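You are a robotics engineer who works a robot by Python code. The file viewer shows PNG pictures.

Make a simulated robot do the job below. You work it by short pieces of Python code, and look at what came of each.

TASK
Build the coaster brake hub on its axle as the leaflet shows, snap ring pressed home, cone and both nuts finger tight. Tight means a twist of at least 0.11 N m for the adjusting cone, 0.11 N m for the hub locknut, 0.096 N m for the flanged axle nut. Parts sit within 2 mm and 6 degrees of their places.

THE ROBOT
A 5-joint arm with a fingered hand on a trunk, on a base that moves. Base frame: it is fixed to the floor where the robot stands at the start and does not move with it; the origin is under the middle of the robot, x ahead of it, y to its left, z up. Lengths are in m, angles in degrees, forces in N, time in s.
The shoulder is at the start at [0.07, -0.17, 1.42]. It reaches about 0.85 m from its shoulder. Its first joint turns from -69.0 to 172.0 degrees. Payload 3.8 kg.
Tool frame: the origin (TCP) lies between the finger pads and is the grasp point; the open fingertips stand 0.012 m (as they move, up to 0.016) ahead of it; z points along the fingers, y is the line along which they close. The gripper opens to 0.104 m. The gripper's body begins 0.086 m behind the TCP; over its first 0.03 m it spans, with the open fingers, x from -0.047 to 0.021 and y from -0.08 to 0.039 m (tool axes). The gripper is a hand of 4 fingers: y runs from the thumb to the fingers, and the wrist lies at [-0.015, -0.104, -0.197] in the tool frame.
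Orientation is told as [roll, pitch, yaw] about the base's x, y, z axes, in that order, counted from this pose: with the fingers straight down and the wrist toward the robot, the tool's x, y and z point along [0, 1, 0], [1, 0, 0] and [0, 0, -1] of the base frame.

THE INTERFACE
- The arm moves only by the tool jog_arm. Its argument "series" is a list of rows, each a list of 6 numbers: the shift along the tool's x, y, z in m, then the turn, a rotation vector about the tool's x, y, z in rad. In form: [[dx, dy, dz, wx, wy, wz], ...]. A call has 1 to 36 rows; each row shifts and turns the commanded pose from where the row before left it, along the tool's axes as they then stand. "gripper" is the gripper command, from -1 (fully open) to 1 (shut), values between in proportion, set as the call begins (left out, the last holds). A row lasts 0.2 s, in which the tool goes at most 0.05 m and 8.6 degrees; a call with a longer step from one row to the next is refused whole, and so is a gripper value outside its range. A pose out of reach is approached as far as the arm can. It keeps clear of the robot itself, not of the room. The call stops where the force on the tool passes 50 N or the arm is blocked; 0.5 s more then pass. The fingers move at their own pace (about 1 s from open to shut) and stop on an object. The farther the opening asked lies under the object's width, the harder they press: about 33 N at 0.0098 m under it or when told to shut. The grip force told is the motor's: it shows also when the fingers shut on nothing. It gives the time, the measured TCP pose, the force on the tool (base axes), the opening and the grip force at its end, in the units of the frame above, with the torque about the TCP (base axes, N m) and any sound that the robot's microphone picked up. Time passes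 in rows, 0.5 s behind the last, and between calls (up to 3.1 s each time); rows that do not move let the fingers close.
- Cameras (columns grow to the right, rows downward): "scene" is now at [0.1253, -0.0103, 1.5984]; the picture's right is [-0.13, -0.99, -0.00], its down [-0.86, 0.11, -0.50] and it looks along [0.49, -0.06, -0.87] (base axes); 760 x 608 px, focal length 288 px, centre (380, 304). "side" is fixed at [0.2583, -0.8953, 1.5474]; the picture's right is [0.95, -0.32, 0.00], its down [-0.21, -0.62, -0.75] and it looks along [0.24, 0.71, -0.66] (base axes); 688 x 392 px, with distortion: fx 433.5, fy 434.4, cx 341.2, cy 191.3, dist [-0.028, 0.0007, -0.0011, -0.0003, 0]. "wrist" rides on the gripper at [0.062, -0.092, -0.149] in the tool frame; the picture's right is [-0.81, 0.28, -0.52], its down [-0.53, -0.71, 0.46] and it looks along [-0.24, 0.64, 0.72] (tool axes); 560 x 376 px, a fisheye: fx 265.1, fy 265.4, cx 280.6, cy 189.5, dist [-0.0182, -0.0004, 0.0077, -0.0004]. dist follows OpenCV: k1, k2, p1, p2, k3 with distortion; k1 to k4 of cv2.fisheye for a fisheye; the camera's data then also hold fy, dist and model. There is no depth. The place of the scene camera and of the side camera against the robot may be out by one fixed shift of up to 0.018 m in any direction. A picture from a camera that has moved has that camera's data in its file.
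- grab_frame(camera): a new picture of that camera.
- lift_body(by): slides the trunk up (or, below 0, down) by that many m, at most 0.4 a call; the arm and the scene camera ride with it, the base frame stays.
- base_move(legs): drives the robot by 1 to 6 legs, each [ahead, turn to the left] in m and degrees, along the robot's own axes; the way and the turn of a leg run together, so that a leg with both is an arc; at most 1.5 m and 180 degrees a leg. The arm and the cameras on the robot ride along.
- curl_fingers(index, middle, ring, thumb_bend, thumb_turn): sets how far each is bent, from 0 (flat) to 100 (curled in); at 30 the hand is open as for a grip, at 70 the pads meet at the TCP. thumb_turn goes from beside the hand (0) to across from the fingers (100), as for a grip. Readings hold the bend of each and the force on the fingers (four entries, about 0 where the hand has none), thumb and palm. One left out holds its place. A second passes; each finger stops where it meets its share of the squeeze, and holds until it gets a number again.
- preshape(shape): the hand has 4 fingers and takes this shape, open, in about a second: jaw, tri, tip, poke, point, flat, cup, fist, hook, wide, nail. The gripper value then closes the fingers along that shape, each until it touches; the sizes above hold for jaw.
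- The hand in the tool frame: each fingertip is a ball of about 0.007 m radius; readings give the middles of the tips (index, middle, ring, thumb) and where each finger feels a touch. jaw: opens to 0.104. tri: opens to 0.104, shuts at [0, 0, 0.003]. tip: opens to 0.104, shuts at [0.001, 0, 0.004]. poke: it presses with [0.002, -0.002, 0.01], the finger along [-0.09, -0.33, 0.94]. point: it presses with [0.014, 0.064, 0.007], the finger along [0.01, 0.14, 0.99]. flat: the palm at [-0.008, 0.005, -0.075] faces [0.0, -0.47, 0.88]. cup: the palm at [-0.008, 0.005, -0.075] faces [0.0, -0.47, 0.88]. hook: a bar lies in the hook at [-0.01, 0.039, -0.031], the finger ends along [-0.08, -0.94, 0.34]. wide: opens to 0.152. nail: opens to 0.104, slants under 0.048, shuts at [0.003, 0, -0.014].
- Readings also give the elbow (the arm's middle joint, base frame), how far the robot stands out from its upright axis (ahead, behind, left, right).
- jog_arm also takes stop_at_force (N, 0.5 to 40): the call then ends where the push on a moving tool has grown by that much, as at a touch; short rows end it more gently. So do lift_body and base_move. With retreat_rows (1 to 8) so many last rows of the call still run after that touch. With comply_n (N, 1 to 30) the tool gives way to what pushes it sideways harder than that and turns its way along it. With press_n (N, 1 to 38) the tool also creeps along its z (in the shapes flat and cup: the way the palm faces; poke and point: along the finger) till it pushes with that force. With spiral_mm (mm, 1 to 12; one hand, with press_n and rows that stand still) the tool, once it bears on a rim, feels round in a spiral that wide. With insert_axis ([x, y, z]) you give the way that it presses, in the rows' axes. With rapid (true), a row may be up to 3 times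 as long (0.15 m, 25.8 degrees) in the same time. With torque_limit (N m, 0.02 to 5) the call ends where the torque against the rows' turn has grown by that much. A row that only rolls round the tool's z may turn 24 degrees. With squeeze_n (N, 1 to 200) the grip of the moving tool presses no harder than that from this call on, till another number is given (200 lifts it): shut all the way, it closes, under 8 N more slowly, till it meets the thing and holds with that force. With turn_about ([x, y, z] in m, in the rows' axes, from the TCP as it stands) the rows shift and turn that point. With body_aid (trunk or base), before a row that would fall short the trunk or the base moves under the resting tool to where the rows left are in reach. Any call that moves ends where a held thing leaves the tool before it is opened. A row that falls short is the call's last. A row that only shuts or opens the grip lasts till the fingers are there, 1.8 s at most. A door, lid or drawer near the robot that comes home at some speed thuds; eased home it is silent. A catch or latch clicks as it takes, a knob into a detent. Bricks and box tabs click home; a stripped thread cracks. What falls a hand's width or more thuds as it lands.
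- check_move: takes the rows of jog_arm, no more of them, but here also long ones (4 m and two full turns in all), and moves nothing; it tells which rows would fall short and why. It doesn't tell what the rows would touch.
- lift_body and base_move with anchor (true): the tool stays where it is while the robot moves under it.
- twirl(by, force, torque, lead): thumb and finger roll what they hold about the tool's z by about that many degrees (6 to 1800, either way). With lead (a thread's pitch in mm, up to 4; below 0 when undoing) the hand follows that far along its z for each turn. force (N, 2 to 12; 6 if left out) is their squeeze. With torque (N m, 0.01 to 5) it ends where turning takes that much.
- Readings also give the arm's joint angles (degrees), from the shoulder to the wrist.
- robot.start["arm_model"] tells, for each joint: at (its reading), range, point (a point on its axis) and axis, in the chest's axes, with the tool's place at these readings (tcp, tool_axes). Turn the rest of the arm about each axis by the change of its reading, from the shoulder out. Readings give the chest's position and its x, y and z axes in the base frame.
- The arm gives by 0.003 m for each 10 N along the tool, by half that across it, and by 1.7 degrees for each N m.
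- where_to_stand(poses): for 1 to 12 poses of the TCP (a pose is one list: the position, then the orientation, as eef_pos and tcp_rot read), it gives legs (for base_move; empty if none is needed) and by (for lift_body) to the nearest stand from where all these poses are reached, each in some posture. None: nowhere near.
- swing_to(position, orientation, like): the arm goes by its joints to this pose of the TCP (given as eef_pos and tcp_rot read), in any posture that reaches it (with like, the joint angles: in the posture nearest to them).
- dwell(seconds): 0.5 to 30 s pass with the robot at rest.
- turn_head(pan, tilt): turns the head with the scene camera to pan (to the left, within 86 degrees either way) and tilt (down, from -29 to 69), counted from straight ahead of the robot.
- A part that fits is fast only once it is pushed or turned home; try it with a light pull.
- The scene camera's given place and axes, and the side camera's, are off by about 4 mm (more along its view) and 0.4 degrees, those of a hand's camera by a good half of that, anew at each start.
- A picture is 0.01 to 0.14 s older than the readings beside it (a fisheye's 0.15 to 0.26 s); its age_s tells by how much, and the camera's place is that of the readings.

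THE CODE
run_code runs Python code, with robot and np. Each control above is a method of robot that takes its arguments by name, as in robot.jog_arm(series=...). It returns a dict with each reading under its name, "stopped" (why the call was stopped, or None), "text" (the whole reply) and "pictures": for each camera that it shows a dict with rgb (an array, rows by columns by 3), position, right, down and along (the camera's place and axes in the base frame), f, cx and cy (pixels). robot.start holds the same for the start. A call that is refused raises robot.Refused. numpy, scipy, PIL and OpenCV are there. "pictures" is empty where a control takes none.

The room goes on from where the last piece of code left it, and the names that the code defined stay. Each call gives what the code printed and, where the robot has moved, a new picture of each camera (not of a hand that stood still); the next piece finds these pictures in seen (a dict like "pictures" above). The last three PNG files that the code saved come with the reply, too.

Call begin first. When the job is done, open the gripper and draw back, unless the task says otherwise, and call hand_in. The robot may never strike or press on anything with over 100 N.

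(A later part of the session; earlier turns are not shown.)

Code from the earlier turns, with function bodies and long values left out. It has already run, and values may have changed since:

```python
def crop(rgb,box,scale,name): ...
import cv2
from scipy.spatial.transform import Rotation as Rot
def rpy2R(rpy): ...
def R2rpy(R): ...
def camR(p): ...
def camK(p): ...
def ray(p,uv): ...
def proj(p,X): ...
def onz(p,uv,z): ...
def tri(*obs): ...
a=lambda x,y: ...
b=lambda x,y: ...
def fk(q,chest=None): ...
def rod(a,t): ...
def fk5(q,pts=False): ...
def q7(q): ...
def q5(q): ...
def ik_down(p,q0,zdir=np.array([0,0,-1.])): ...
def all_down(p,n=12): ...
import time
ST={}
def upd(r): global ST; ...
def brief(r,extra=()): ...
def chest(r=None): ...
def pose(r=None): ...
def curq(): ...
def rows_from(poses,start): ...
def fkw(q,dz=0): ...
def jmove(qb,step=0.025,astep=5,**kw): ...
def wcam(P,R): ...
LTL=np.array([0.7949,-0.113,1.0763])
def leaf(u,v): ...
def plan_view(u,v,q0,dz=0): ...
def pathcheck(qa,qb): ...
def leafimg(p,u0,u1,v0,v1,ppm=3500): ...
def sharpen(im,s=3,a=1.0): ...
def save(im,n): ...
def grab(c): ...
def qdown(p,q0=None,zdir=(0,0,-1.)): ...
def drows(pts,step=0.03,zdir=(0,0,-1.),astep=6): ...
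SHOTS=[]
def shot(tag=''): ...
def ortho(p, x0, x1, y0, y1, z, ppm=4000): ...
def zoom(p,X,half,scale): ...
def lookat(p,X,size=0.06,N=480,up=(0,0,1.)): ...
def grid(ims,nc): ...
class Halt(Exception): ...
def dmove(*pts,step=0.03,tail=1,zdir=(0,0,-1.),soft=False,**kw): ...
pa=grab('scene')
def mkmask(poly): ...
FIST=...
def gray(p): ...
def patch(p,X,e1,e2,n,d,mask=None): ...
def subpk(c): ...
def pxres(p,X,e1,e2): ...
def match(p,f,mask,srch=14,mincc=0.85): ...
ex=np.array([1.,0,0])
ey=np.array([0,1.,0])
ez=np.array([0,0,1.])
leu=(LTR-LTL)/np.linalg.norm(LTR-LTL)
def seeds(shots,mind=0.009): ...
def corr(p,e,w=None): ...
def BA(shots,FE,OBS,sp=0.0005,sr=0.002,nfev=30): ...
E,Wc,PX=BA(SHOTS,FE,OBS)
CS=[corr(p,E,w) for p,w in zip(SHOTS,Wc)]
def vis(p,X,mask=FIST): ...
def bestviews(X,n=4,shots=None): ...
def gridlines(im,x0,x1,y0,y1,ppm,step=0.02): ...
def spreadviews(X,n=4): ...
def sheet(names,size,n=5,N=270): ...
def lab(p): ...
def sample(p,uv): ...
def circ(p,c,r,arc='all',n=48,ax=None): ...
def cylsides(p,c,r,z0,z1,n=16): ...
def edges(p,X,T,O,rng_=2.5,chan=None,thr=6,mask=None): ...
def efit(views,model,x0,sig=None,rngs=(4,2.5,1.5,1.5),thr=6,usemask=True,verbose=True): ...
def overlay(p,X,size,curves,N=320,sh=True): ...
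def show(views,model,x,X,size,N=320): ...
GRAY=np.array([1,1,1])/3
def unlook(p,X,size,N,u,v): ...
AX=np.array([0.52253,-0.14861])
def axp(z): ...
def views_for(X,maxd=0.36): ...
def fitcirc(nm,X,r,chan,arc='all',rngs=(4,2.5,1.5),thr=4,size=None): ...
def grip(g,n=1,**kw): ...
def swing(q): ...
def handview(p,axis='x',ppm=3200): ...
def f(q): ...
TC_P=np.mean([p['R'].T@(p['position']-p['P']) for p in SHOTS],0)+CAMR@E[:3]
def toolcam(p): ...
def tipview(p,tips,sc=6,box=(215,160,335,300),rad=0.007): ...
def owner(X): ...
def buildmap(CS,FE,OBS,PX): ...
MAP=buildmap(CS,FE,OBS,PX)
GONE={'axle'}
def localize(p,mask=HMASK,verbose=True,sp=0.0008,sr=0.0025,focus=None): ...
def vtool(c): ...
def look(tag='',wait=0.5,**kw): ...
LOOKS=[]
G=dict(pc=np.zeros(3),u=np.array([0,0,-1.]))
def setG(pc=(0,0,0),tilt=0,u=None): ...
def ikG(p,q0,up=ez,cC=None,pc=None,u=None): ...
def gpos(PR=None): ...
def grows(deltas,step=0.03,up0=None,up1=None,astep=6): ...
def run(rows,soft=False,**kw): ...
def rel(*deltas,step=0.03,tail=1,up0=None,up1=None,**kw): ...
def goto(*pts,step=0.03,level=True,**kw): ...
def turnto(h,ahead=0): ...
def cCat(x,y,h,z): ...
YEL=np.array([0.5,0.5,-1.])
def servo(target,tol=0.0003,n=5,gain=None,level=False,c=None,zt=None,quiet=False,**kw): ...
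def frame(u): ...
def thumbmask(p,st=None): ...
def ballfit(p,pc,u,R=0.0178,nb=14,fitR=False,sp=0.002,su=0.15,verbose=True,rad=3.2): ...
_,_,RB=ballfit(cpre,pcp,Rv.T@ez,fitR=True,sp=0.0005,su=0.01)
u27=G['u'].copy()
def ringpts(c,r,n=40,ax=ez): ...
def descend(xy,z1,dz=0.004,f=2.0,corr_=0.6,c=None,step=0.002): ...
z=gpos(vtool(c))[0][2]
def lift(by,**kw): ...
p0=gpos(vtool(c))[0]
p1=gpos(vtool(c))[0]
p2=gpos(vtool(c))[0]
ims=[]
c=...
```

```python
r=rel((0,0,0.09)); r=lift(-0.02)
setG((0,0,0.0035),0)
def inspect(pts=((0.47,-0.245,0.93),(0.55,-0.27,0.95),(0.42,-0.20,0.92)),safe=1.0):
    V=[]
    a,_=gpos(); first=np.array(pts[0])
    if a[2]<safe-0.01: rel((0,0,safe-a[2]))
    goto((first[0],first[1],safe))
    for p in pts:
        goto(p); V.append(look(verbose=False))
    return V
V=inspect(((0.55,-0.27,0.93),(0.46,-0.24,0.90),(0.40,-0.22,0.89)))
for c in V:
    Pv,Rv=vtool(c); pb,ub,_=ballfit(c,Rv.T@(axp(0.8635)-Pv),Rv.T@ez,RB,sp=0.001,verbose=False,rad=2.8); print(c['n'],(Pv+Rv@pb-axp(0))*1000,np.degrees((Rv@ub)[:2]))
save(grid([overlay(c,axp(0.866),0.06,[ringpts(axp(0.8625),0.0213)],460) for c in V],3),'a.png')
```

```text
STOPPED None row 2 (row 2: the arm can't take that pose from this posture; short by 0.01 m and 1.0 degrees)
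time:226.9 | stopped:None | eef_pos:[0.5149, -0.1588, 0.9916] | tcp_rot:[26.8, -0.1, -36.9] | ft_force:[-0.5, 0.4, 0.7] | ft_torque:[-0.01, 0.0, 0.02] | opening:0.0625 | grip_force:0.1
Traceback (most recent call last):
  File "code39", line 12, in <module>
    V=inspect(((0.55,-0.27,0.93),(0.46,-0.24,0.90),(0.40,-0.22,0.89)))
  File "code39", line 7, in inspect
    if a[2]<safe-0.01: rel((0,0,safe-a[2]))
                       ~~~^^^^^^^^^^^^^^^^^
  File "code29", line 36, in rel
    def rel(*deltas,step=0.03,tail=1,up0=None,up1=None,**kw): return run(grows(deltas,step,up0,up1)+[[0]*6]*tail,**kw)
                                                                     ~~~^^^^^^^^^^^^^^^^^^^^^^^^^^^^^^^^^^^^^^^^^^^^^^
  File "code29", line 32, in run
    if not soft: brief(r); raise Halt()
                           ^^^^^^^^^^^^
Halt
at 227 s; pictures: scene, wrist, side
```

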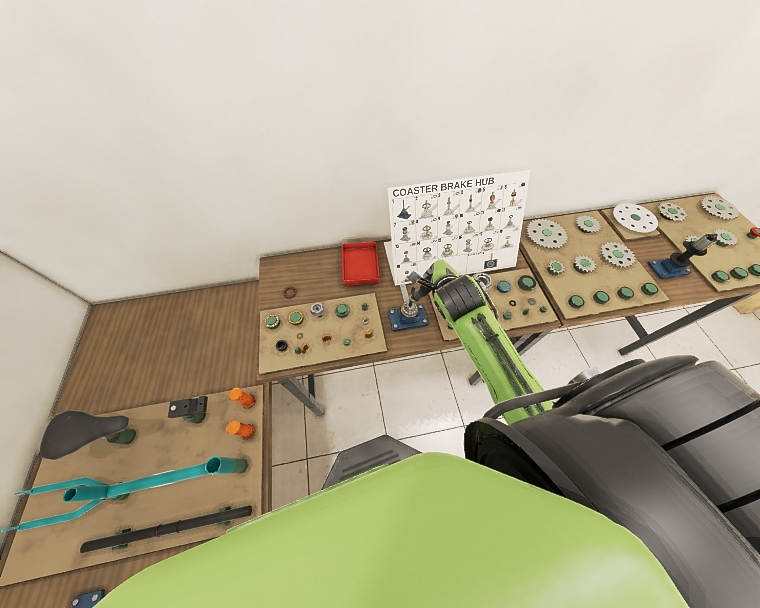

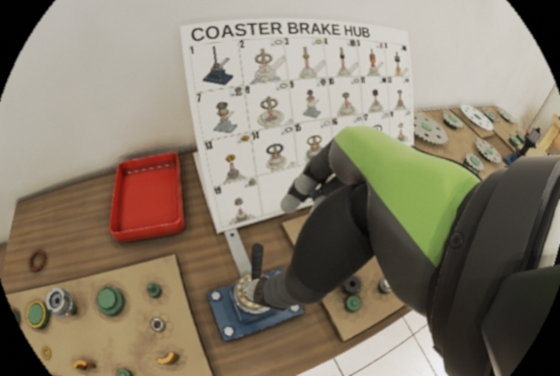

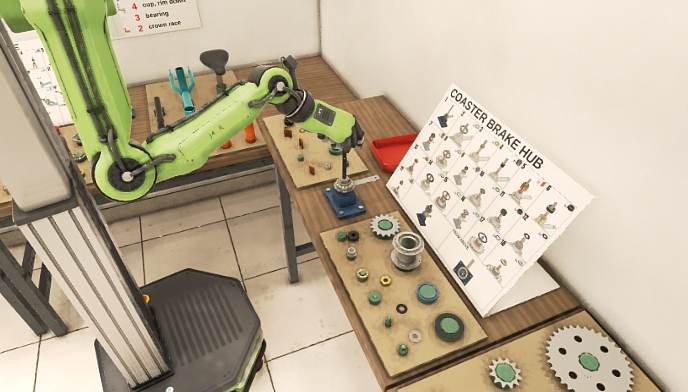

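```python
def rel(*deltas,step=0.03,tail=1,up0=None,up1=None,**kw):
    um=gpos()[1]
    if up0 is None and np.hypot(*um[:2])>0.035: up0=um
    return run(grows(deltas,step,up0,up1)+[[0]*6]*tail,**kw)
r=rel((0,0,0.03),up1=gpos()[1])
V=inspect(((0.55,-0.27,0.93),(0.46,-0.24,0.90),(0.40,-0.22,0.89)),safe=1.01)
for c in V:
    Pv,Rv=vtool(c); pb,ub,_=ballfit(c,Rv.T@(axp(0.8635)-Pv),Rv.T@ez,RB,sp=0.001,verbose=False,rad=2.8); print(c['n'],(Pv+Rv@pb-axp(0))*1000,np.degrees((Rv@ub)[:2]))
save(grid([overlay(c,axp(0.866),0.06,[ringpts(axp(0.8625),0.0213)],460) for c in V],3),'a.png')
```

```text
122 [ -0.2263  -0.0283 864.9054] [-2.4693 -3.022 ]
98 [  0.5342  -0.1769 864.411 ] [-2.0475  0.2033]
52 [  0.7381  -0.4542 864.9376] [-1.4497  0.1843]
at 235 s; pictures: scene, wrist, side, a.png
```

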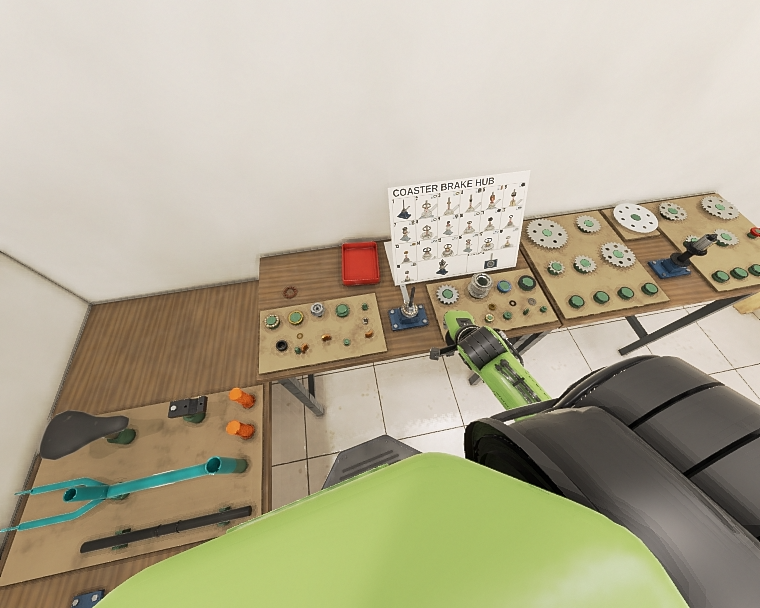

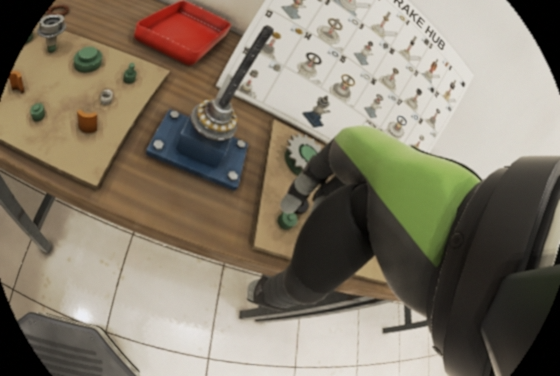

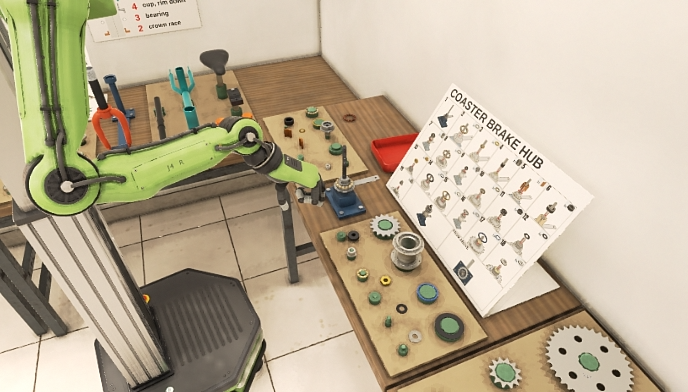

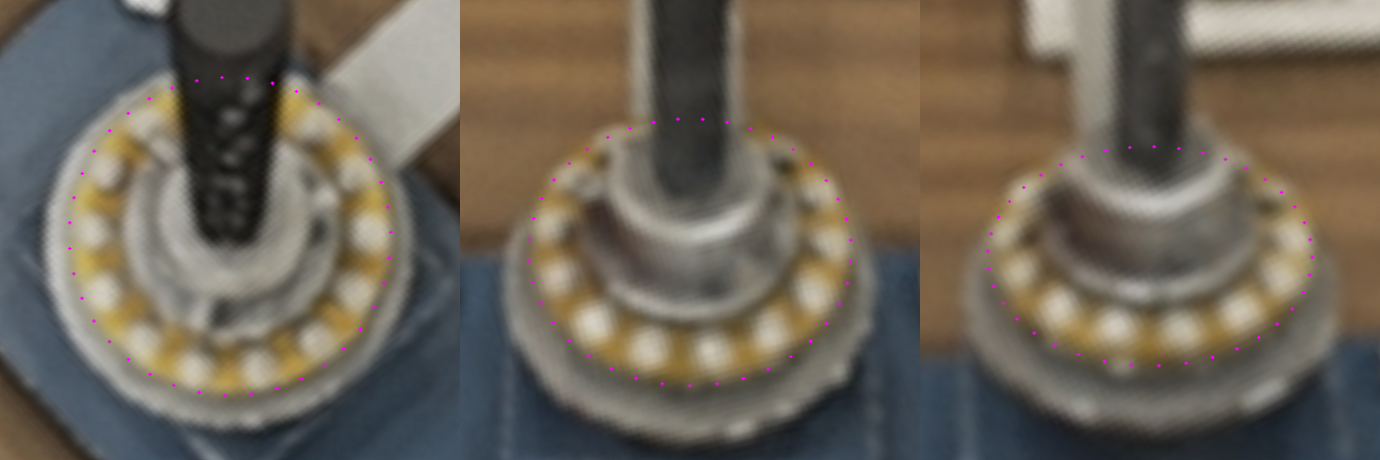

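```python
ORG=np.array([1.0,0.3,-1.0])
def shoepts(c,phi,ri,ro,half,z,ax=ez,ref=ex):
    e1=ref-ax*(ref@ax); e1/=np.linalg.norm(e1); e2=np.cross(ax,e1)
    def dv(a): return np.cos(a)[...,None]*e1+np.sin(a)[...,None]*e2
    a=phi+np.linspace(-0.85,0.85,12)*half; o=dv(a); C=np.array(c)+ax*z; out=[]
    out.append((C+ro*o,np.cross(ax,o),o)); out.append((C+ri*o,np.cross(ax,o),-o))
    for sg in(1,-1):
        o=dv(np.array(phi+sg*half)); rr=ri+(ro-ri)*np.array([.35,.5,.65])[:,None]; out.append((C+rr*o,np.tile(o,(3,1)),np.tile(sg*np.cross(ax,o),(3,1))))
    return out
SH={}; ims=[]
for k,mid,phi in(('shoe1',(0.4615,0.162),55),('shoe2',(0.4835,0.0985),-8),('shoe3',(0.475,-0.025),205)):
    V=views_for(np.r_[mid,0.833],0.27)
    def m(p,x): 
        c=np.r_[x[:2]-0.0133*np.array([np.cos(x[3]*100),np.sin(x[3]*100)]),0]
        return [(cv,np.array([-1.,-0.3,0.6])) for cv in shoepts(c,x[3]*100,x[4],x[5],x[6]*100,x[2])]
    x=efit(V,m,[mid[0],mid[1],0.833,np.radians(phi)/100,0.011,0.0157,np.radians(49)/100],sig=[.005,.005,.005,.003,.001,.001,.001],rngs=(3,2,1.5,1.2),thr=3)
    SH[k]=x; print(k,len(V),'phi',np.degrees(x[3]*100),'half',np.degrees(x[6]*100)); ims+=show(V[:4],m,x,x[:3],0.04,300)
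save(grid(ims,4),'a.png')
print('junk',onz(pb_ if 0 else pb if isinstance(pb,dict) else pa,[(620,215)],0) if 0 else '')
def basepose():
    c,C=chest(); return c[0],c[1],np.degrees(np.arctan2(C[1,0],C[0,0]))
def tuck(z=1.04,rx=0.38,ry=-0.20):
    a,_=gpos(); c,C=chest()
    if a[2]<z-0.005: rel((0,0,z-a[2]))
    t=c+C@np.array([rx,ry,0]); goto((t[0],t[1],z))
def drive(x,y,h):
    x0,y0,h0=basepose(); d=np.hypot(x-x0,y-y0); a=np.degrees(np.arctan2(y-y0,x-x0)); opts=[]
    for sg,hh in((1,a),(-1,a-180),(-1,a+180)):
        if -125<=hh<=72: opts.append((abs(hh-h0)+abs(h-hh),sg,hh))
    _,sg,hh=min(opts)
    r=upd(robot.base_move(legs=[[0,float(hh-h0)],[float(sg*d),0],[0,float(h-hh)]])); print('base',np.round(basepose(),3),r['stopped'])
    if r['stopped']: raise Halt()
    return r
tuck(); r=drive(0.02,-0.24,56)
```

```text
fit [459.6  163.71 833.8    9.98  10.35  15.49   8.84] sd [0.17 0.25 0.09 0.05 0.26 0.26 0.18] n 210/210 med 0.20px
shoe1 7 phi 57.180699068969254 half 50.67463324119978
  fit [484.23  99.8  833.76   1.21  10.53  15.56   8.63] sd [0.3  0.09 0.14 0.07 0.27 0.27 0.18] n 148/150 med 0.11px
shoe2 5 phi 6.930922873421404 half 49.45578084834005
  fit [474.03 -24.35 834.62  34.65  10.69  15.7    8.62] sd [0.3  0.12 0.11 0.06 0.28 0.29 0.19] n 150/150 med 0.12px
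shoe3 5 phi 198.53414402329338 half 49.37340685162802
junk 
base [ 0.008 -0.24  55.026] None
at 250 s; pictures: scene, wrist, side, a.png
```

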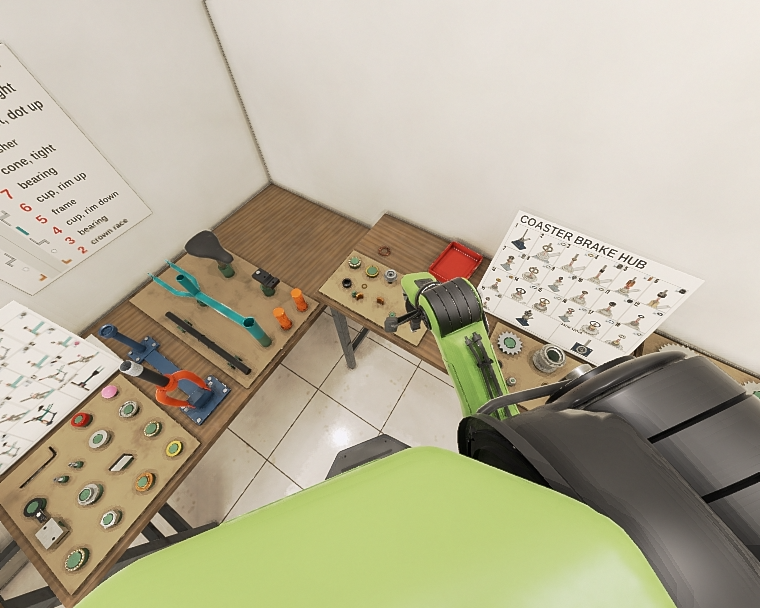

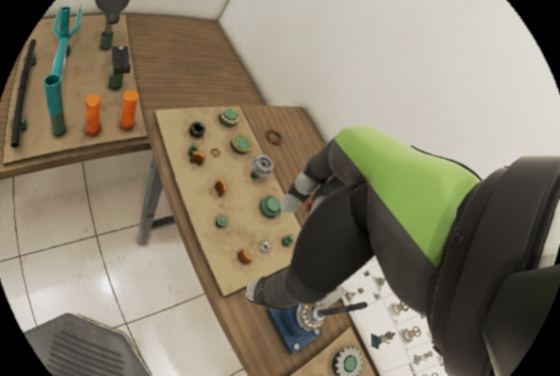

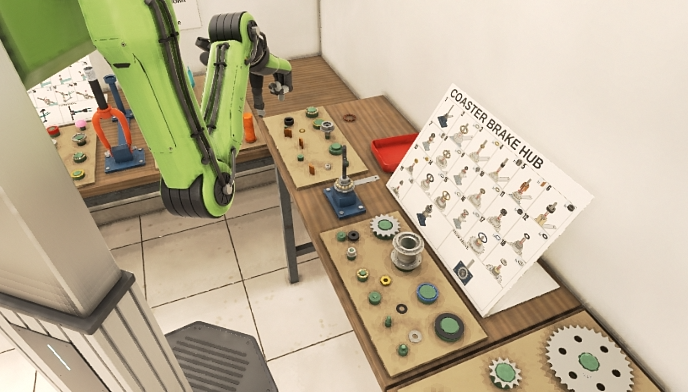

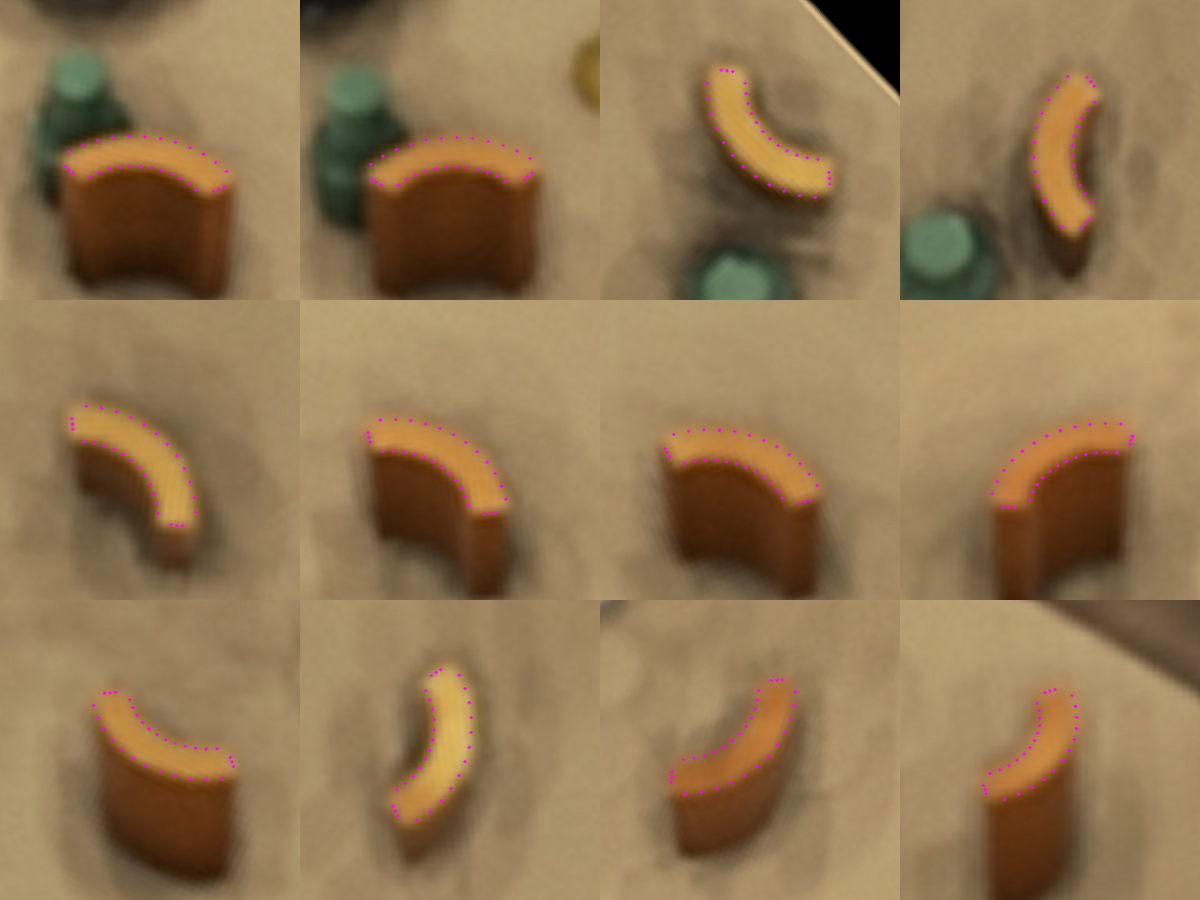

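```python
def servo(target,tol=0.0003,n=5,gain=None,level=False,c=None,zt=None,quiet=False,**kw):
    for i in range(n+1):
        c=c if (i==0 and c is not None) else look(verbose=False)
        t=np.array(target(c) if callable(target) else target,float)
        p,up=gpos(vtool(c)); e=t-p
        done=(np.hypot(*e[:2])<tol and abs(e[2])<(zt or 2*tol)) or i==n
        if done or not quiet: print(f'  servo {i}: err mm',np.round(e*1000,2),'tilt deg',np.round(np.degrees(up[:2]),2),'n',c['n'],'F',ST['ft_force'],('target',np.round(t*1000,1)) if callable(target) else '')
        if done: break
        d=np.sign(e)*np.maximum(np.abs(e)*0.6,np.abs(e)-0.0005) if gain is None else e*gain
        if zt and abs(e[2])<zt*0.7: d[2]=0
        rel(d,up0=up if (level and np.hypot(*up[:2])>0.006) else None,**kw)
    return c
def tm(c):
    d=dict(c); d['mask']=thumbmask(c); return d
def findcirc(c,X,r,chan,rngs=(3,2,1.5),thr=3,sr=0.0003,arc='all',verbose=False):
    m=lambda p,x:[(circ(p,[x[0],x[1],X[2]],x[2],arc),chan)]
    x=efit([tm(c)],m,[X[0],X[1],r],sig=[0.003,0.003,sr],rngs=rngs,thr=thr,verbose=verbose); return np.array([x[0],x[1],X[2]])
upd(robot.preshape(shape='nail')); grip(0.44,2); print(ST['opening'],ST['fingertips'])
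setG((0.001,0,-0.007),0)
W=np.array([0.5042,0.1778,0.8095]); BLUE=np.array([0,0,1.])
r=goto(W+[0,0,0.23],W+[0,0,0.04]); brief(r)
c=servo(lambda c:findcirc(c,W,0.0095,BLUE)+[0,0,0.04],0.0006,3,level=True,zt=0.002)
r=rel((0,0,-0.032),step=0.008)
c=servo(lambda c:findcirc(c,W,0.0095,BLUE)+[0,0,0.006],0.0004,4,zt=0.001)
save(tipview(c,np.array(ST['fingertips'])[[0,3]]),'a.png')
```

```text
0.0296 [[0.0019, 0.0222, -0.0142], [-0.0088, -0.0032, -0.0468], [-0.0249, -0.0069, -0.0553], [0.0027, -0.0224, -0.0152]]
time:257.4 | stopped:None | eef_pos:[0.505, 0.1757, 0.8434] | tcp_rot:[0.2, 0.0, 52.9] | ft_force:[-0.6, 0.4, 0.7] | ft_torque:[0.0, 0.02, -0.01] | opening:0.0301 | grip_force:0.1
  servo 0: err mm [0.54 1.85 1.51] tilt deg [ 0.48 -0.07] n 7 F [0.3, 0.5, 0.7] ('target', array([503.1, 177.9, 849.5]))
  servo 1: err mm [1.02 0.13 0.19] tilt deg [-0.24 -0.02] n 7 F [0.3, 0.2, -0.1] ('target', array([503.2, 177.7, 849.5]))
  servo 2: err mm [ 0.05 -0.55  0.59] tilt deg [-0.24 -0.  ] n 7 F [-0.2, -0.3, -0.1] ('target', array([503.2, 177.8, 849.5]))
  servo 0: err mm [ 0.72 -1.53 -1.53] tilt deg [-0.25  0.11] n 6 F [0.9, -0.2, 0.5] ('target', array([503.3, 177.6, 815.5]))
  servo 1: err mm [-0.31 -0.45  0.03] tilt deg [-0.2   0.15] n 6 F [-0.1, -0.1, 0.5] ('target', array([503.1, 177.7, 815.5]))
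  servo 2: err mm [-0.2  -0.66 -0.31] tilt deg [-0.21  0.12] n 6 F [0.1, -0.7, 0.2] ('target', array([503.1, 177.5, 815.5]))
  servo 3: err mm [ 0.17 -0.12  0.19] tilt deg [-0.28 -0.02] n 6 F [-0.5, -0.3, 0.5] ('target', array([503. , 177.5, 815.5]))
at 265 s; pictures: scene, wrist, side, a.png
```

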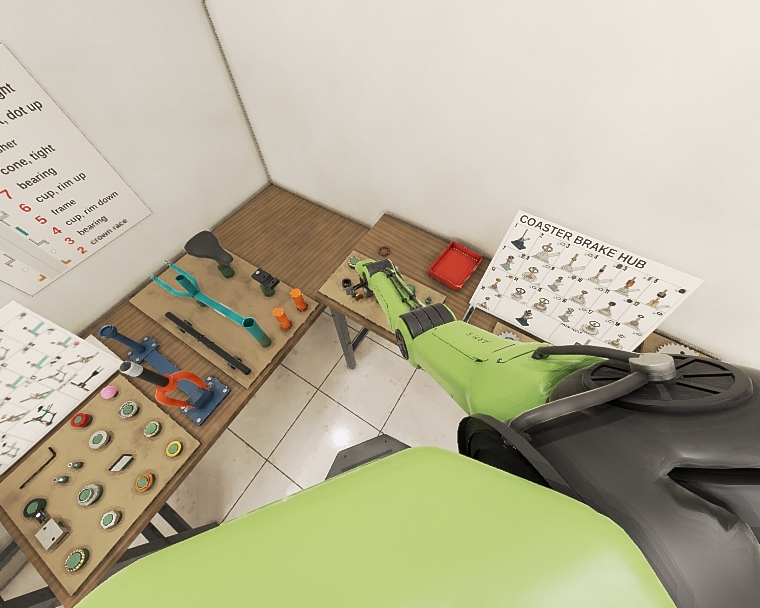

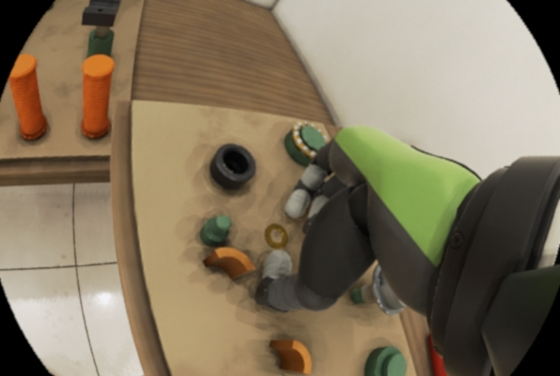

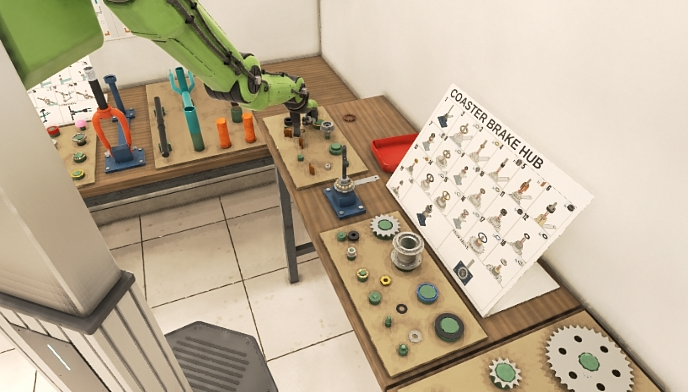

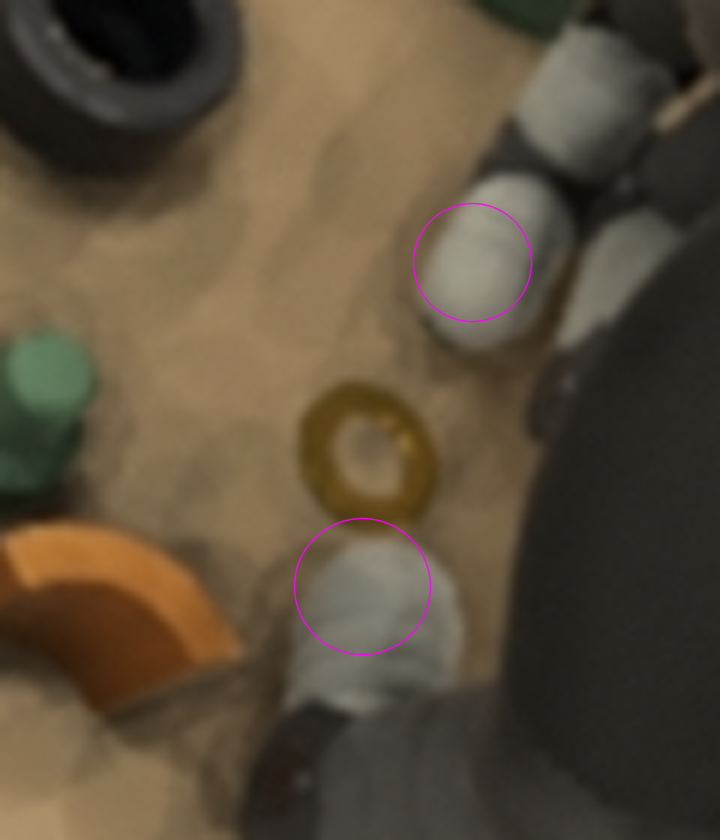

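```python
setG((0.0002,-0.0004,-0.007),0)
c=servo(lambda c:findcirc(c,W,0.0095,BLUE)+[0,0,0.004],0.0004,4,zt=0.001)
r=run([[0]*6]*6,press_n=3,soft=True); brief(r,['finger forces','touch']); cA=look(verbose=False,wait=0); print(gpos(vtool(cA)),findcirc(cA,W,0.0095,BLUE))
r=run([[0]*6]*6,press_n=3,gripper=1,squeeze_n=5,soft=True); brief(r,['finger forces','touch','fingertips']); cB=look(verbose=False,wait=0)
r=rel((0,0,0.024),step=0.008,soft=True); cC=look(verbose=False); brief(ST,['finger forces','touch','fingertips'])
save(grid([tipview(c,[],sc=7,box=(250,195,315,280)) for c in(cA,cB,cC)],3),'a.png')
```

```text
servo 0: err mm [-0.2   0.72 -1.82] tilt deg [-0.28 -0.02] n 6 F [-0.1, 0.3, -0.7] ('target', array([503. , 177.5, 813.5]))
  servo 1: err mm [ 0.32  0.16 -0.84] tilt deg [-0.25  0.03] n 6 F [1.5, 0.0, 0.2] ('target', array([503. , 177.5, 813.5]))
time:268.3 | stopped:None | eef_pos:[0.5058, 0.179, 0.8022] | tcp_rot:[-0.3, -0.3, 53.9] | ft_force:[-0.3, -0.9, 1.7] | ft_torque:[0.04, 0.01, 0.01] | opening:0.0298 | grip_force:0.0 | finger forces:[1.5, 0.0, 0.0, 0.1, 0.4, 0.0] | touch:[[0.0061, 0.0181, -0.0072], None, None, [0.0022, -0.0231, -0.0068]]
(array([0.5033, 0.1779, 0.8089]), array([-0.0056, -0.0003,  1.    ])) [0.5039 0.1782 0.8095]
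time:270.2 | stopped:None | eef_pos:[0.5055, 0.1792, 0.8022] | tcp_rot:[-0.4, -0.4, 54.0] | ft_force:[0.7, -1.0, 3.5] | ft_torque:[0.01, -0.01, -0.01] | opening:0.0136 | grip_force:5.0 | finger forces:[8.3, 0.1, 0.0, 0.0, 7.0, 0.0] | touch:[[0.0022, 0.0103, -0.0077], None, None, [0.0022, -0.011, -0.0086]] | fingertips:[[0.0024, 0.0134, -0.0141], [-0.0093, -0.0029, -0.054], [-0.0252, -0.0073, -0.0609], [0.0033, -0.0147, -0.0152]]
time:272.0 | stopped:None | eef_pos:[0.5061, 0.1778, 0.8262] | tcp_rot:[-0.4, -0.1, 53.8] | ft_force:[0.1, 0.2, 0.6] | ft_torque:[0.03, 0.01, -0.03] | opening:0.0124 | grip_force:3.0 | finger forces:[3.0, 0.0, 0.0, 0.1, 2.8, 0.1] | touch:[[0.0018, 0.0073, -0.0085], None, None, [0.0022, -0.0102, -0.0075]] | fingertips:[[0.004, 0.0125, -0.0127], [-0.0085, -0.0038, -0.0535], [-0.0251, -0.0061, -0.0625], [0.0033, -0.0147, -0.0152]]
at 272 s; pictures: scene, wrist, side, a.png
```

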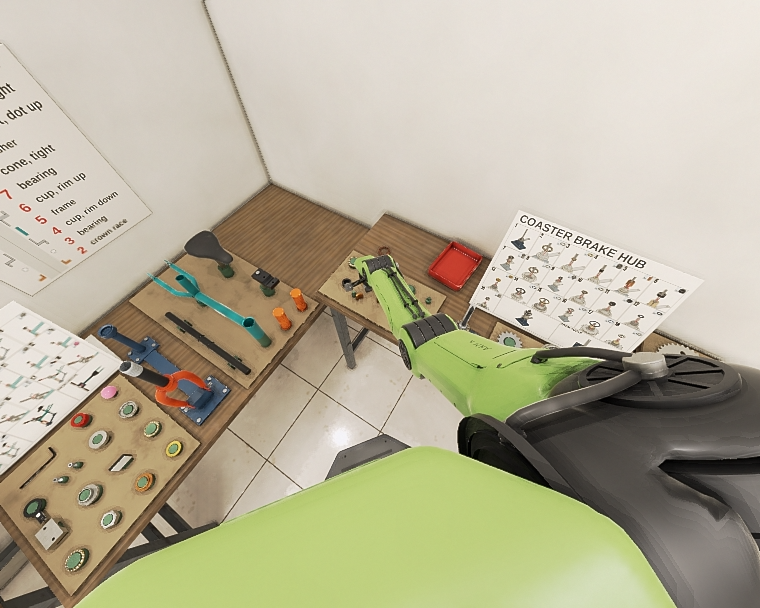

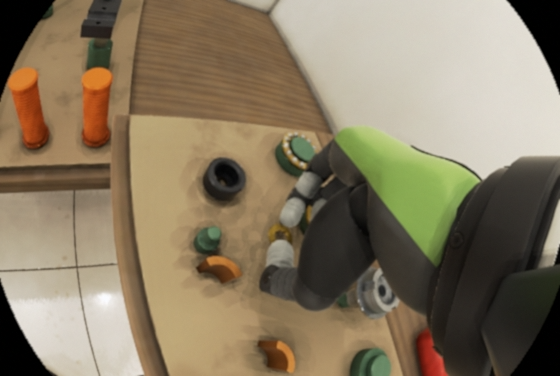

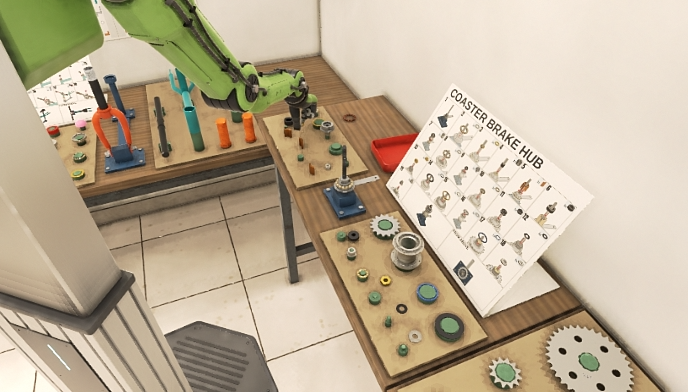

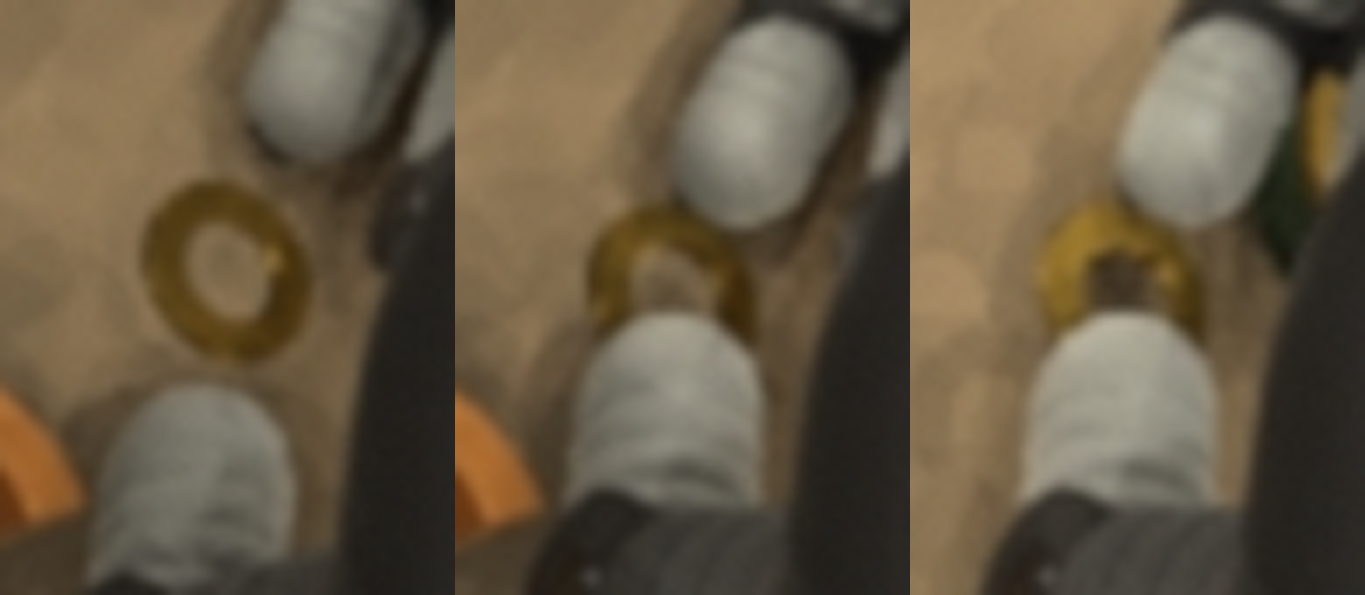

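```python
GONE.add('brass')
def greymask(p,sat=0.2,lo=60,dil=5):
    im=cv2.GaussianBlur(lab(p),(0,0),0.7); mx=im.max(2); mn=im.min(2); g=((mx-mn)/(mx+1)<sat)&(mx>lo)
    return (cv2.dilate(g.astype(np.uint8),cv2.getStructuringElement(cv2.MORPH_ELLIPSE,(dil,dil)))==0).astype(np.uint8)*255
def capsmask(p,caps,off=(-0.0025,0,0)):
    tc=toolcam(p); m=np.full((376,560),255,np.uint8)
    for a,b,ra,rb in caps:
        for t in np.linspace(0,1,14):
            X=a+(b-a)*t+off; u,v=proj(tc,X); cv2.circle(m,(int(u*4),int(v*4)),int(4*265*(ra+(rb-ra)*t)/np.linalg.norm(X-TC_P)),0,-1,cv2.LINE_8,2)
    return m
def thumbmask(p,st=None):
    st=st or p['st']; T=np.array(st['fingertips'])
    if st['shape']=='nail' and T[3,2]<-0.008:
        m=capsmask(p,[(T[0]+[0,-0.002,0.0005],T[0]+[0,0.012,-0.003],0.0082,0.0082),(T[3]+[0,-0.0005,0],T[3]+[0,-0.024,-0.003],0.009,0.0095)])
        poly=[(302,266),(305,238),(313,210),(335,186),(375,176),(400,300),(300,315),(275,305),(280,280)]
    else:
        m=capsmask(p,[(T[k]+[0,-0.001,0.001],T[k]+[0,0.008,-0.013],0.0078,0.0085) for k in(0,1,2)]+[(T[3],T[3]+[0.002,-0.013,-0.021],0.009,0.0105)],(-0.002,0,0))
        poly=[(292,262),(297,238),(310,210),(335,186),(375,176),(400,300),(300,305),(280,296),(280,275)]
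    cv2.fillPoly(m,[np.array(poly,np.int32)],0); return m
def inhand(c,pc,u,circles,sxy=0.002,sz=0.0003,su=0.05,rngs=(2.5,1.5,1.2),thr=3,mask=None,N=420,size=0.04,verbose=True,sr=0.0003):
    """circles: (r, height along u, arc, chan). Returns pc,u and an overlay"""
    tc=toolcam(c); tc['mask']=thumbmask(c) if mask is None else mask; pc=np.array(pc,float); u=np.array(u,float); e1,e2=frame(u)
    def PU(x):
        uu=u+x[3]*100*e1+x[4]*100*e2; return pc+x[0]*e1+x[1]*e2+x[2]*u,uu/np.linalg.norm(uu)
    def m(p,x):
        cc,uu=PU(x); return [(circ(p,cc+h*uu,r+x[5+i],arc,48,uu),ch) for i,(r,h,arc,ch) in enumerate(circles)]
    x=efit([tc],m,np.zeros(5+len(circles)),sig=[sxy,sxy,sz,su/100,su/100]+[sr]*len(circles),rngs=rngs,thr=thr,verbose=verbose)
    cc,uu=PU(x); cur=[]
    for cv,ch in m(tc,x):
        uv=proj(tc,cv[0]); cur.append(cv[0][tc['mask'][uv[:,1].astype(int),uv[:,0].astype(int)]>0])
    Pv,Rv=vtool(c)
    if verbose: print('  pc',np.round(cc*1000,2),'u',np.round(uu,3))
    return cc,uu,overlay(c,Pv+Rv@cc,size,[Pv+k@Rv.T for k in cur if len(k)],N)
Pv,Rv=vtool(cB); zt_=(Rv.T@(np.r_[Pv[:2],0.8098]-Pv))[2]; print('washer mid-plane in tool z',zt_)
ims=[]
CIRW=[(0.0093,0,'all',-YEL),(0.0050,0,'all',YEL)]
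for c in (cA,cB,cC): ims.append(inhand(c,(0,0,zt_),(0,0,-1),CIRW,sxy=0.003)[2])
r=rel((0,0,0.17),step=0.02); r=turnto(30); r=goto(axp(0.99)); brief(r,['finger forces']); c=look()
pcw,uw,im=inhand(c,(0,-0.001,zt_),(0,0,-1),CIRW); ims.append(im)
save(grid(ims,4),'a.png')
```

```text
washer mid-plane in tool z -0.007908636978505384
  fit [ 0.4   0.24 -0.01 -0.56  0.48 -0.33  0.24] sd [0.14 0.2  0.3  0.2  0.2  0.11 0.06] n 73/96 med 0.23px
  pc [-0.4   0.24 -7.9 ] u [ 0.056  0.048 -0.997]
  fit [ 0.31 -2.83 -0.03  0.61 -0.32 -0.2   0.06] sd [0.2  0.28 0.3  0.3  0.37 0.2  0.19] n 35/96 med 0.21px
  pc [-0.31 -2.83 -7.88] u [-0.061 -0.032 -0.998]
  fit [-0.5  -3.3  -0.04  0.33  0.14 -0.04 -0.35] sd [0.18 0.26 0.3  0.29 0.35 0.19 0.18] n 36/96 med 0.11px
  pc [ 0.5  -3.3  -7.87] u [-0.033  0.014 -0.999]
time:277.8 | stopped:None | eef_pos:[0.5217, -0.1481, 0.9847] | tcp_rot:[0.2, 0.2, 25.2] | ft_force:[0.1, -0.6, 0.1] | ft_torque:[-0.01, -0.01, -0.02] | opening:0.0116 | grip_force:2.6 | finger forces:[3.6, 0.0, 0.0, 0.1, 3.7, 0.0]
 loc n=22 med=0.20 w=[-0.9  0.2  0.5  2.1  2.2 -0.7] sdTCP=[0.34 0.29 0.47]
  fit [-1.13 -3.52 -0.07 -0.1  -0.31 -0.28  0.13] sd [0.17 0.25 0.3  0.28 0.3  0.17 0.17] n 44/96 med 0.15px
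  pc [ 1.13 -4.52 -7.84] u [ 0.01  -0.031 -0.999]
at 278 s; pictures: scene, wrist, side, a.png
```

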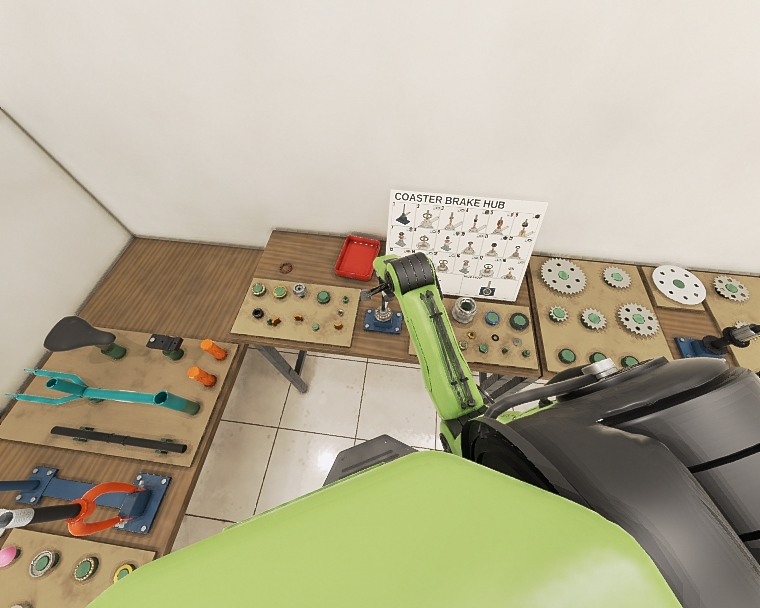

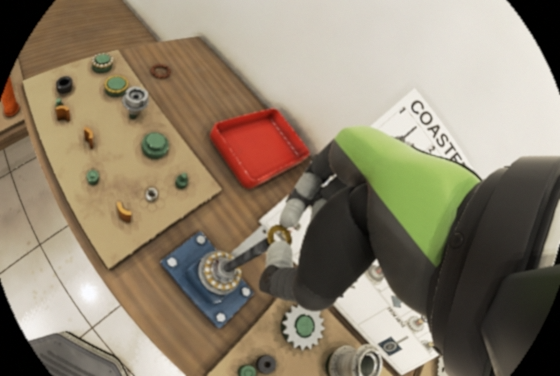

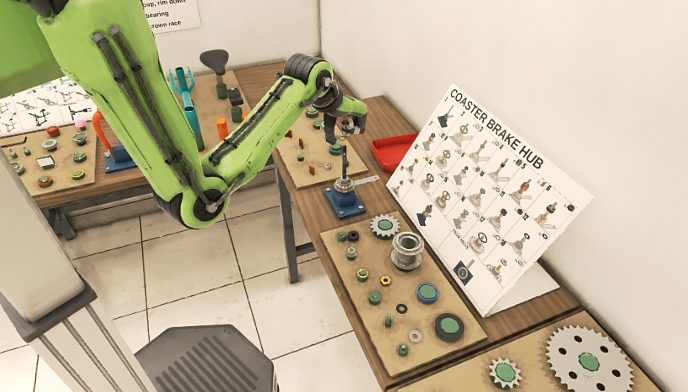

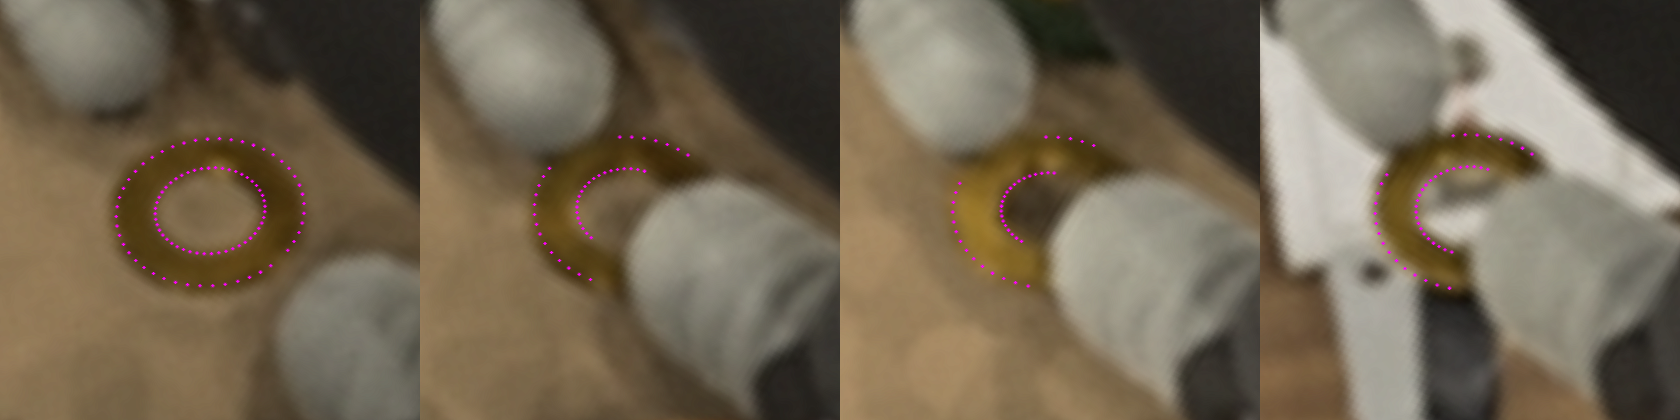

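```python
t0=time.time()
def pickkeys(L,base,dmin=0.02):
    K=[]
    for c in L:
        if all(np.linalg.norm(c['position']-k['position'])>dmin or c['along']@k['along']<0.99 for k in K+base): K.append(c)
    return K
for c in CS: c.setdefault('mask',FIST)
for c,p in zip(CS,SHOTS): c['raw']=p
KEYS=list(CS)
def seeds2(shots,mind=0.008):
    F=[]
    for i,p in enumerate(shots):
        g=gray(p); cs=cv2.goodFeaturesToTrack(cv2.GaussianBlur(g,(0,0),1.0),350,0.001,6,mask=cv2.erode(p['mask'],np.ones((15,15),np.uint8)),blockSize=7)
        for uv in cs.reshape(-1,2):
            d=ray(p,uv); t=((LTL2-p['position'])@Ln2)/(d@Ln2); X=p['position']+t*d
            if t>0 and 0<(X-LTL2)@leu<0.422 and 0.805<X[2]<1.07: e1,e2=leu2,lev2
            else:
                if d[2]>-0.2: continue
                X=onz(p,uv,0.813); e1,e2=ex,ey
                if not(0.40<X[0]<0.8 and -0.6<X[1]<0.32): continue
                if owner(X) in GONE: continue
            res=pxres(p,X,e1,e2)
            if res<0.75: continue
            T,ok=patch(p,X,e1,e2,31,0.0006,p['mask'])
            if ok.all(): F.append(dict(X=X,e1=e1,e2=e2,T=T,d=0.0006,res=res,src=i))
    F.sort(key=lambda f:-f['res']); K=[]; XX=np.zeros((0,3))
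    for f in F:
        if not len(XX) or np.min(np.linalg.norm(XX-f['X'],axis=1))>mind: K.append(f); XX=np.vstack([XX,f['X']])
    return K
Lp=np.array([m['X'] for m in MAP if abs(m['e1']@leu)>0.999 and abs(m['e2'][2])>0.5]); cen=np.median(Lp,0)
for _ in range(3):
    cen=Lp.mean(0); nn=np.linalg.svd(Lp-cen)[2][2]; dd=(Lp-cen)@nn; Lp=Lp[np.abs(dd)<2.5*dd.std()]
Ln2=nn*-np.sign(nn[0]); LTL2=LTL-Ln2*((LTL-cen)@Ln2); leu2=leu-Ln2*(leu@Ln2); leu2/=np.linalg.norm(leu2); lev2=np.cross(leu2,Ln2); print(Ln2,LTL2,dd.std(),len(Lp))
KEYS+=pickkeys(LOOKS,KEYS); print(len(KEYS))
FE2=seeds2(KEYS); OBS2=[]
for j,f in enumerate(FE2):
    o=[(i,j,m) for i,p in enumerate(KEYS) for m in [match(p,f,p['mask'],10,0.87)] if m is not None]
    if len(o)>=4: OBS2+=o
print(len(FE2),len(OBS2),len(set(o[1] for o in OBS2)),np.bincount([o[0] for o in OBS2]),time.time()-t0)
```

```text
[-0.8644 -0.0422  0.501 ] [ 0.7984 -0.1128  1.0743] 0.00016995723185804314 153
37
1067 3308 438 [214 143  36  13  55 141 169 201 151  82  58  57  55  33 161  83  96  98  80  68  40  46  47  74 100  53  79 109 130 140 132  31  30 186  33  27  57] 43.55510234832764
at 278 s; pictures: none, as the robot has not moved
```

```python
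t0=time.time()
def BA2(keys,FE,OBS,sp=0.0007,sr=0.0022,iters=12):
    import scipy.sparse as ssp, scipy.sparse.linalg as spl
    raws=[k['raw'] for k in keys]; ns=len(keys)
    ids=sorted(set(o[1] for o in OBS)); ix={j:k for k,j in enumerate(ids)}
    by=[[o for o in OBS if o[0]==i] for i in range(ns)]
    J=[np.array([ix[o[1]] for o in b],int) for b in by]; UV=[np.array([o[2] for o in b]).reshape(-1,2) for b in by]
    W0=[]
    for k in keys:
        c=corr(k['raw'],E); W0.append(np.r_[k['position']-c['position'],Rot.from_matrix(camR(k)@camR(c).T).as_rotvec()])
    X0=np.array([tri(*[(keys[o[0]],o[2]) for o in OBS if o[1]==j])[0] for j in ids]); Xs=np.array([FE[j]['X'] for j in ids])
    bad=np.linalg.norm(X0-Xs,axis=1)>0.04; X0[bad]=Xs[bad]
    x=np.r_[E,np.ravel(W0),X0.ravel()]; n0=6+6*ns; sg=np.r_[[0.003]*3,[0.005]*3,np.tile([sp]*3+[sr]*3,ns),np.full(Xs.size,0.02)]; xp=np.r_[np.zeros(n0),Xs.ravel()]
    for it in range(iters):
        X=x[n0:].reshape(-1,3); rows=[];cols=[];vals=[];res=[];k=0; allr=[]
        for i in range(ns):
            if not len(J[i]): continue
            e=x[:6];w=x[6+6*i:12+6*i]; cam=corr(raws[i],e,w); Xi=X[J[i]]; u0=proj(cam,Xi); r=(u0-UV[i]); allr.append(np.linalg.norm(r,axis=1))
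            wt=np.repeat(1/np.sqrt(1+(np.linalg.norm(r,axis=1)/0.2)**2),2)/0.15; n=2*len(Xi); rr=k+np.arange(n); h=1e-6
            for a_ in range(6):
                d=np.zeros(6); d[a_]=h
                for col,cm in((a_,corr(raws[i],e+d,w)),(6+6*i+a_,corr(raws[i],e,w+d))): rows.append(rr);cols.append(np.full(n,col));vals.append((proj(cm,Xi)-u0).ravel()/h*wt)
            for a_ in range(3):
                d=np.zeros(3); d[a_]=h; rows.append(rr);cols.append(np.repeat(n0+3*J[i]+a_,2));vals.append((proj(cam,Xi+d)-u0).ravel()/h*wt)
            res.append(r.ravel()*wt); k+=n
        Jm=ssp.csr_matrix((np.concatenate(vals),(np.concatenate(rows),np.concatenate(cols))),shape=(k,len(x))); res=np.concatenate(res)
        H=(Jm.T@Jm+ssp.diags(1/sg**2)).tocsc(); x=x-spl.spsolve(H,Jm.T@res+(x-xp)/sg**2)
    print('median px',np.median(np.concatenate(allr)),'E',x[:6]*1000,'sd',np.sqrt(np.diag(np.linalg.inv(H.toarray()))[:6])*1000)
    return x[:6],x[6:n0].reshape(-1,6),dict(zip(ids,x[n0:].reshape(-1,3)))
E2,W2,PX2=BA2(KEYS,FE2,OBS2); print(np.round(W2.std(0)*1000,2),np.round(W2.mean(0)*1000,2),time.time()-t0)
K2=[]
for k,w in zip(KEYS,W2):
    c=corr(k['raw'],E2,w); c['mask']=k['mask']; c['raw']=k['raw']; K2.append(c)
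print(np.round(np.array([a_['position']-b_['position'] for a_,b_ in zip(K2,KEYS)])[::3]*1000,1).tolist())
V=[K2[i] for i in (6,7,8,9,14,15,16)]+[k for k in K2[25:] if np.hypot(*(k['position'][:2]-AX))<0.25]
m=lambda p,x:[(cylsides(p,x[:2],x[2],0.93,0.964),GRAY),(circ(p,np.r_[x[:2],x[3]],x[2],'far',32),GRAY)]
xa=efit(V,m,[AX[0],AX[1],0.0044,0.9673],rngs=(2.5,1.5,1.5)); print(len(V))
```

```text
median px 0.11048490337340558 E [ 0.8455  0.1758 -0.9007 -2.0354  0.3741  2.8893] sd [0.368  0.3979 0.5541 0.9754 0.7874 0.8962]
[0.77 0.91 0.77 1.52 2.07 3.61] [-0.01 -0.02  0.   -0.03 -0.05 -0.1 ] 6.12953519821167
[[0.1, 0.8, 1.1], [0.6, 0.6, 0.7], [-0.4, 0.7, 0.8], [-0.9, 0.9, 0.3], [-0.7, 0.9, 0.8], [-0.4, 1.0, -0.2], [-0.6, 0.6, 1.3], [0.0, 0.1, 1.5], [-1.0, 0.3, 1.3], [-0.9, 0.9, 0.7], [-0.4, 1.0, 0.8], [-0.3, 0.8, 0.8], [-0.2, 0.2, 0.6]]
  fit [ 522.62 -147.51    4.44  968.07] sd [0.03 0.02 0.02 0.08] n 342/752 med 0.20px
16
at 278 s; pictures: none, as the robot has not moved
```

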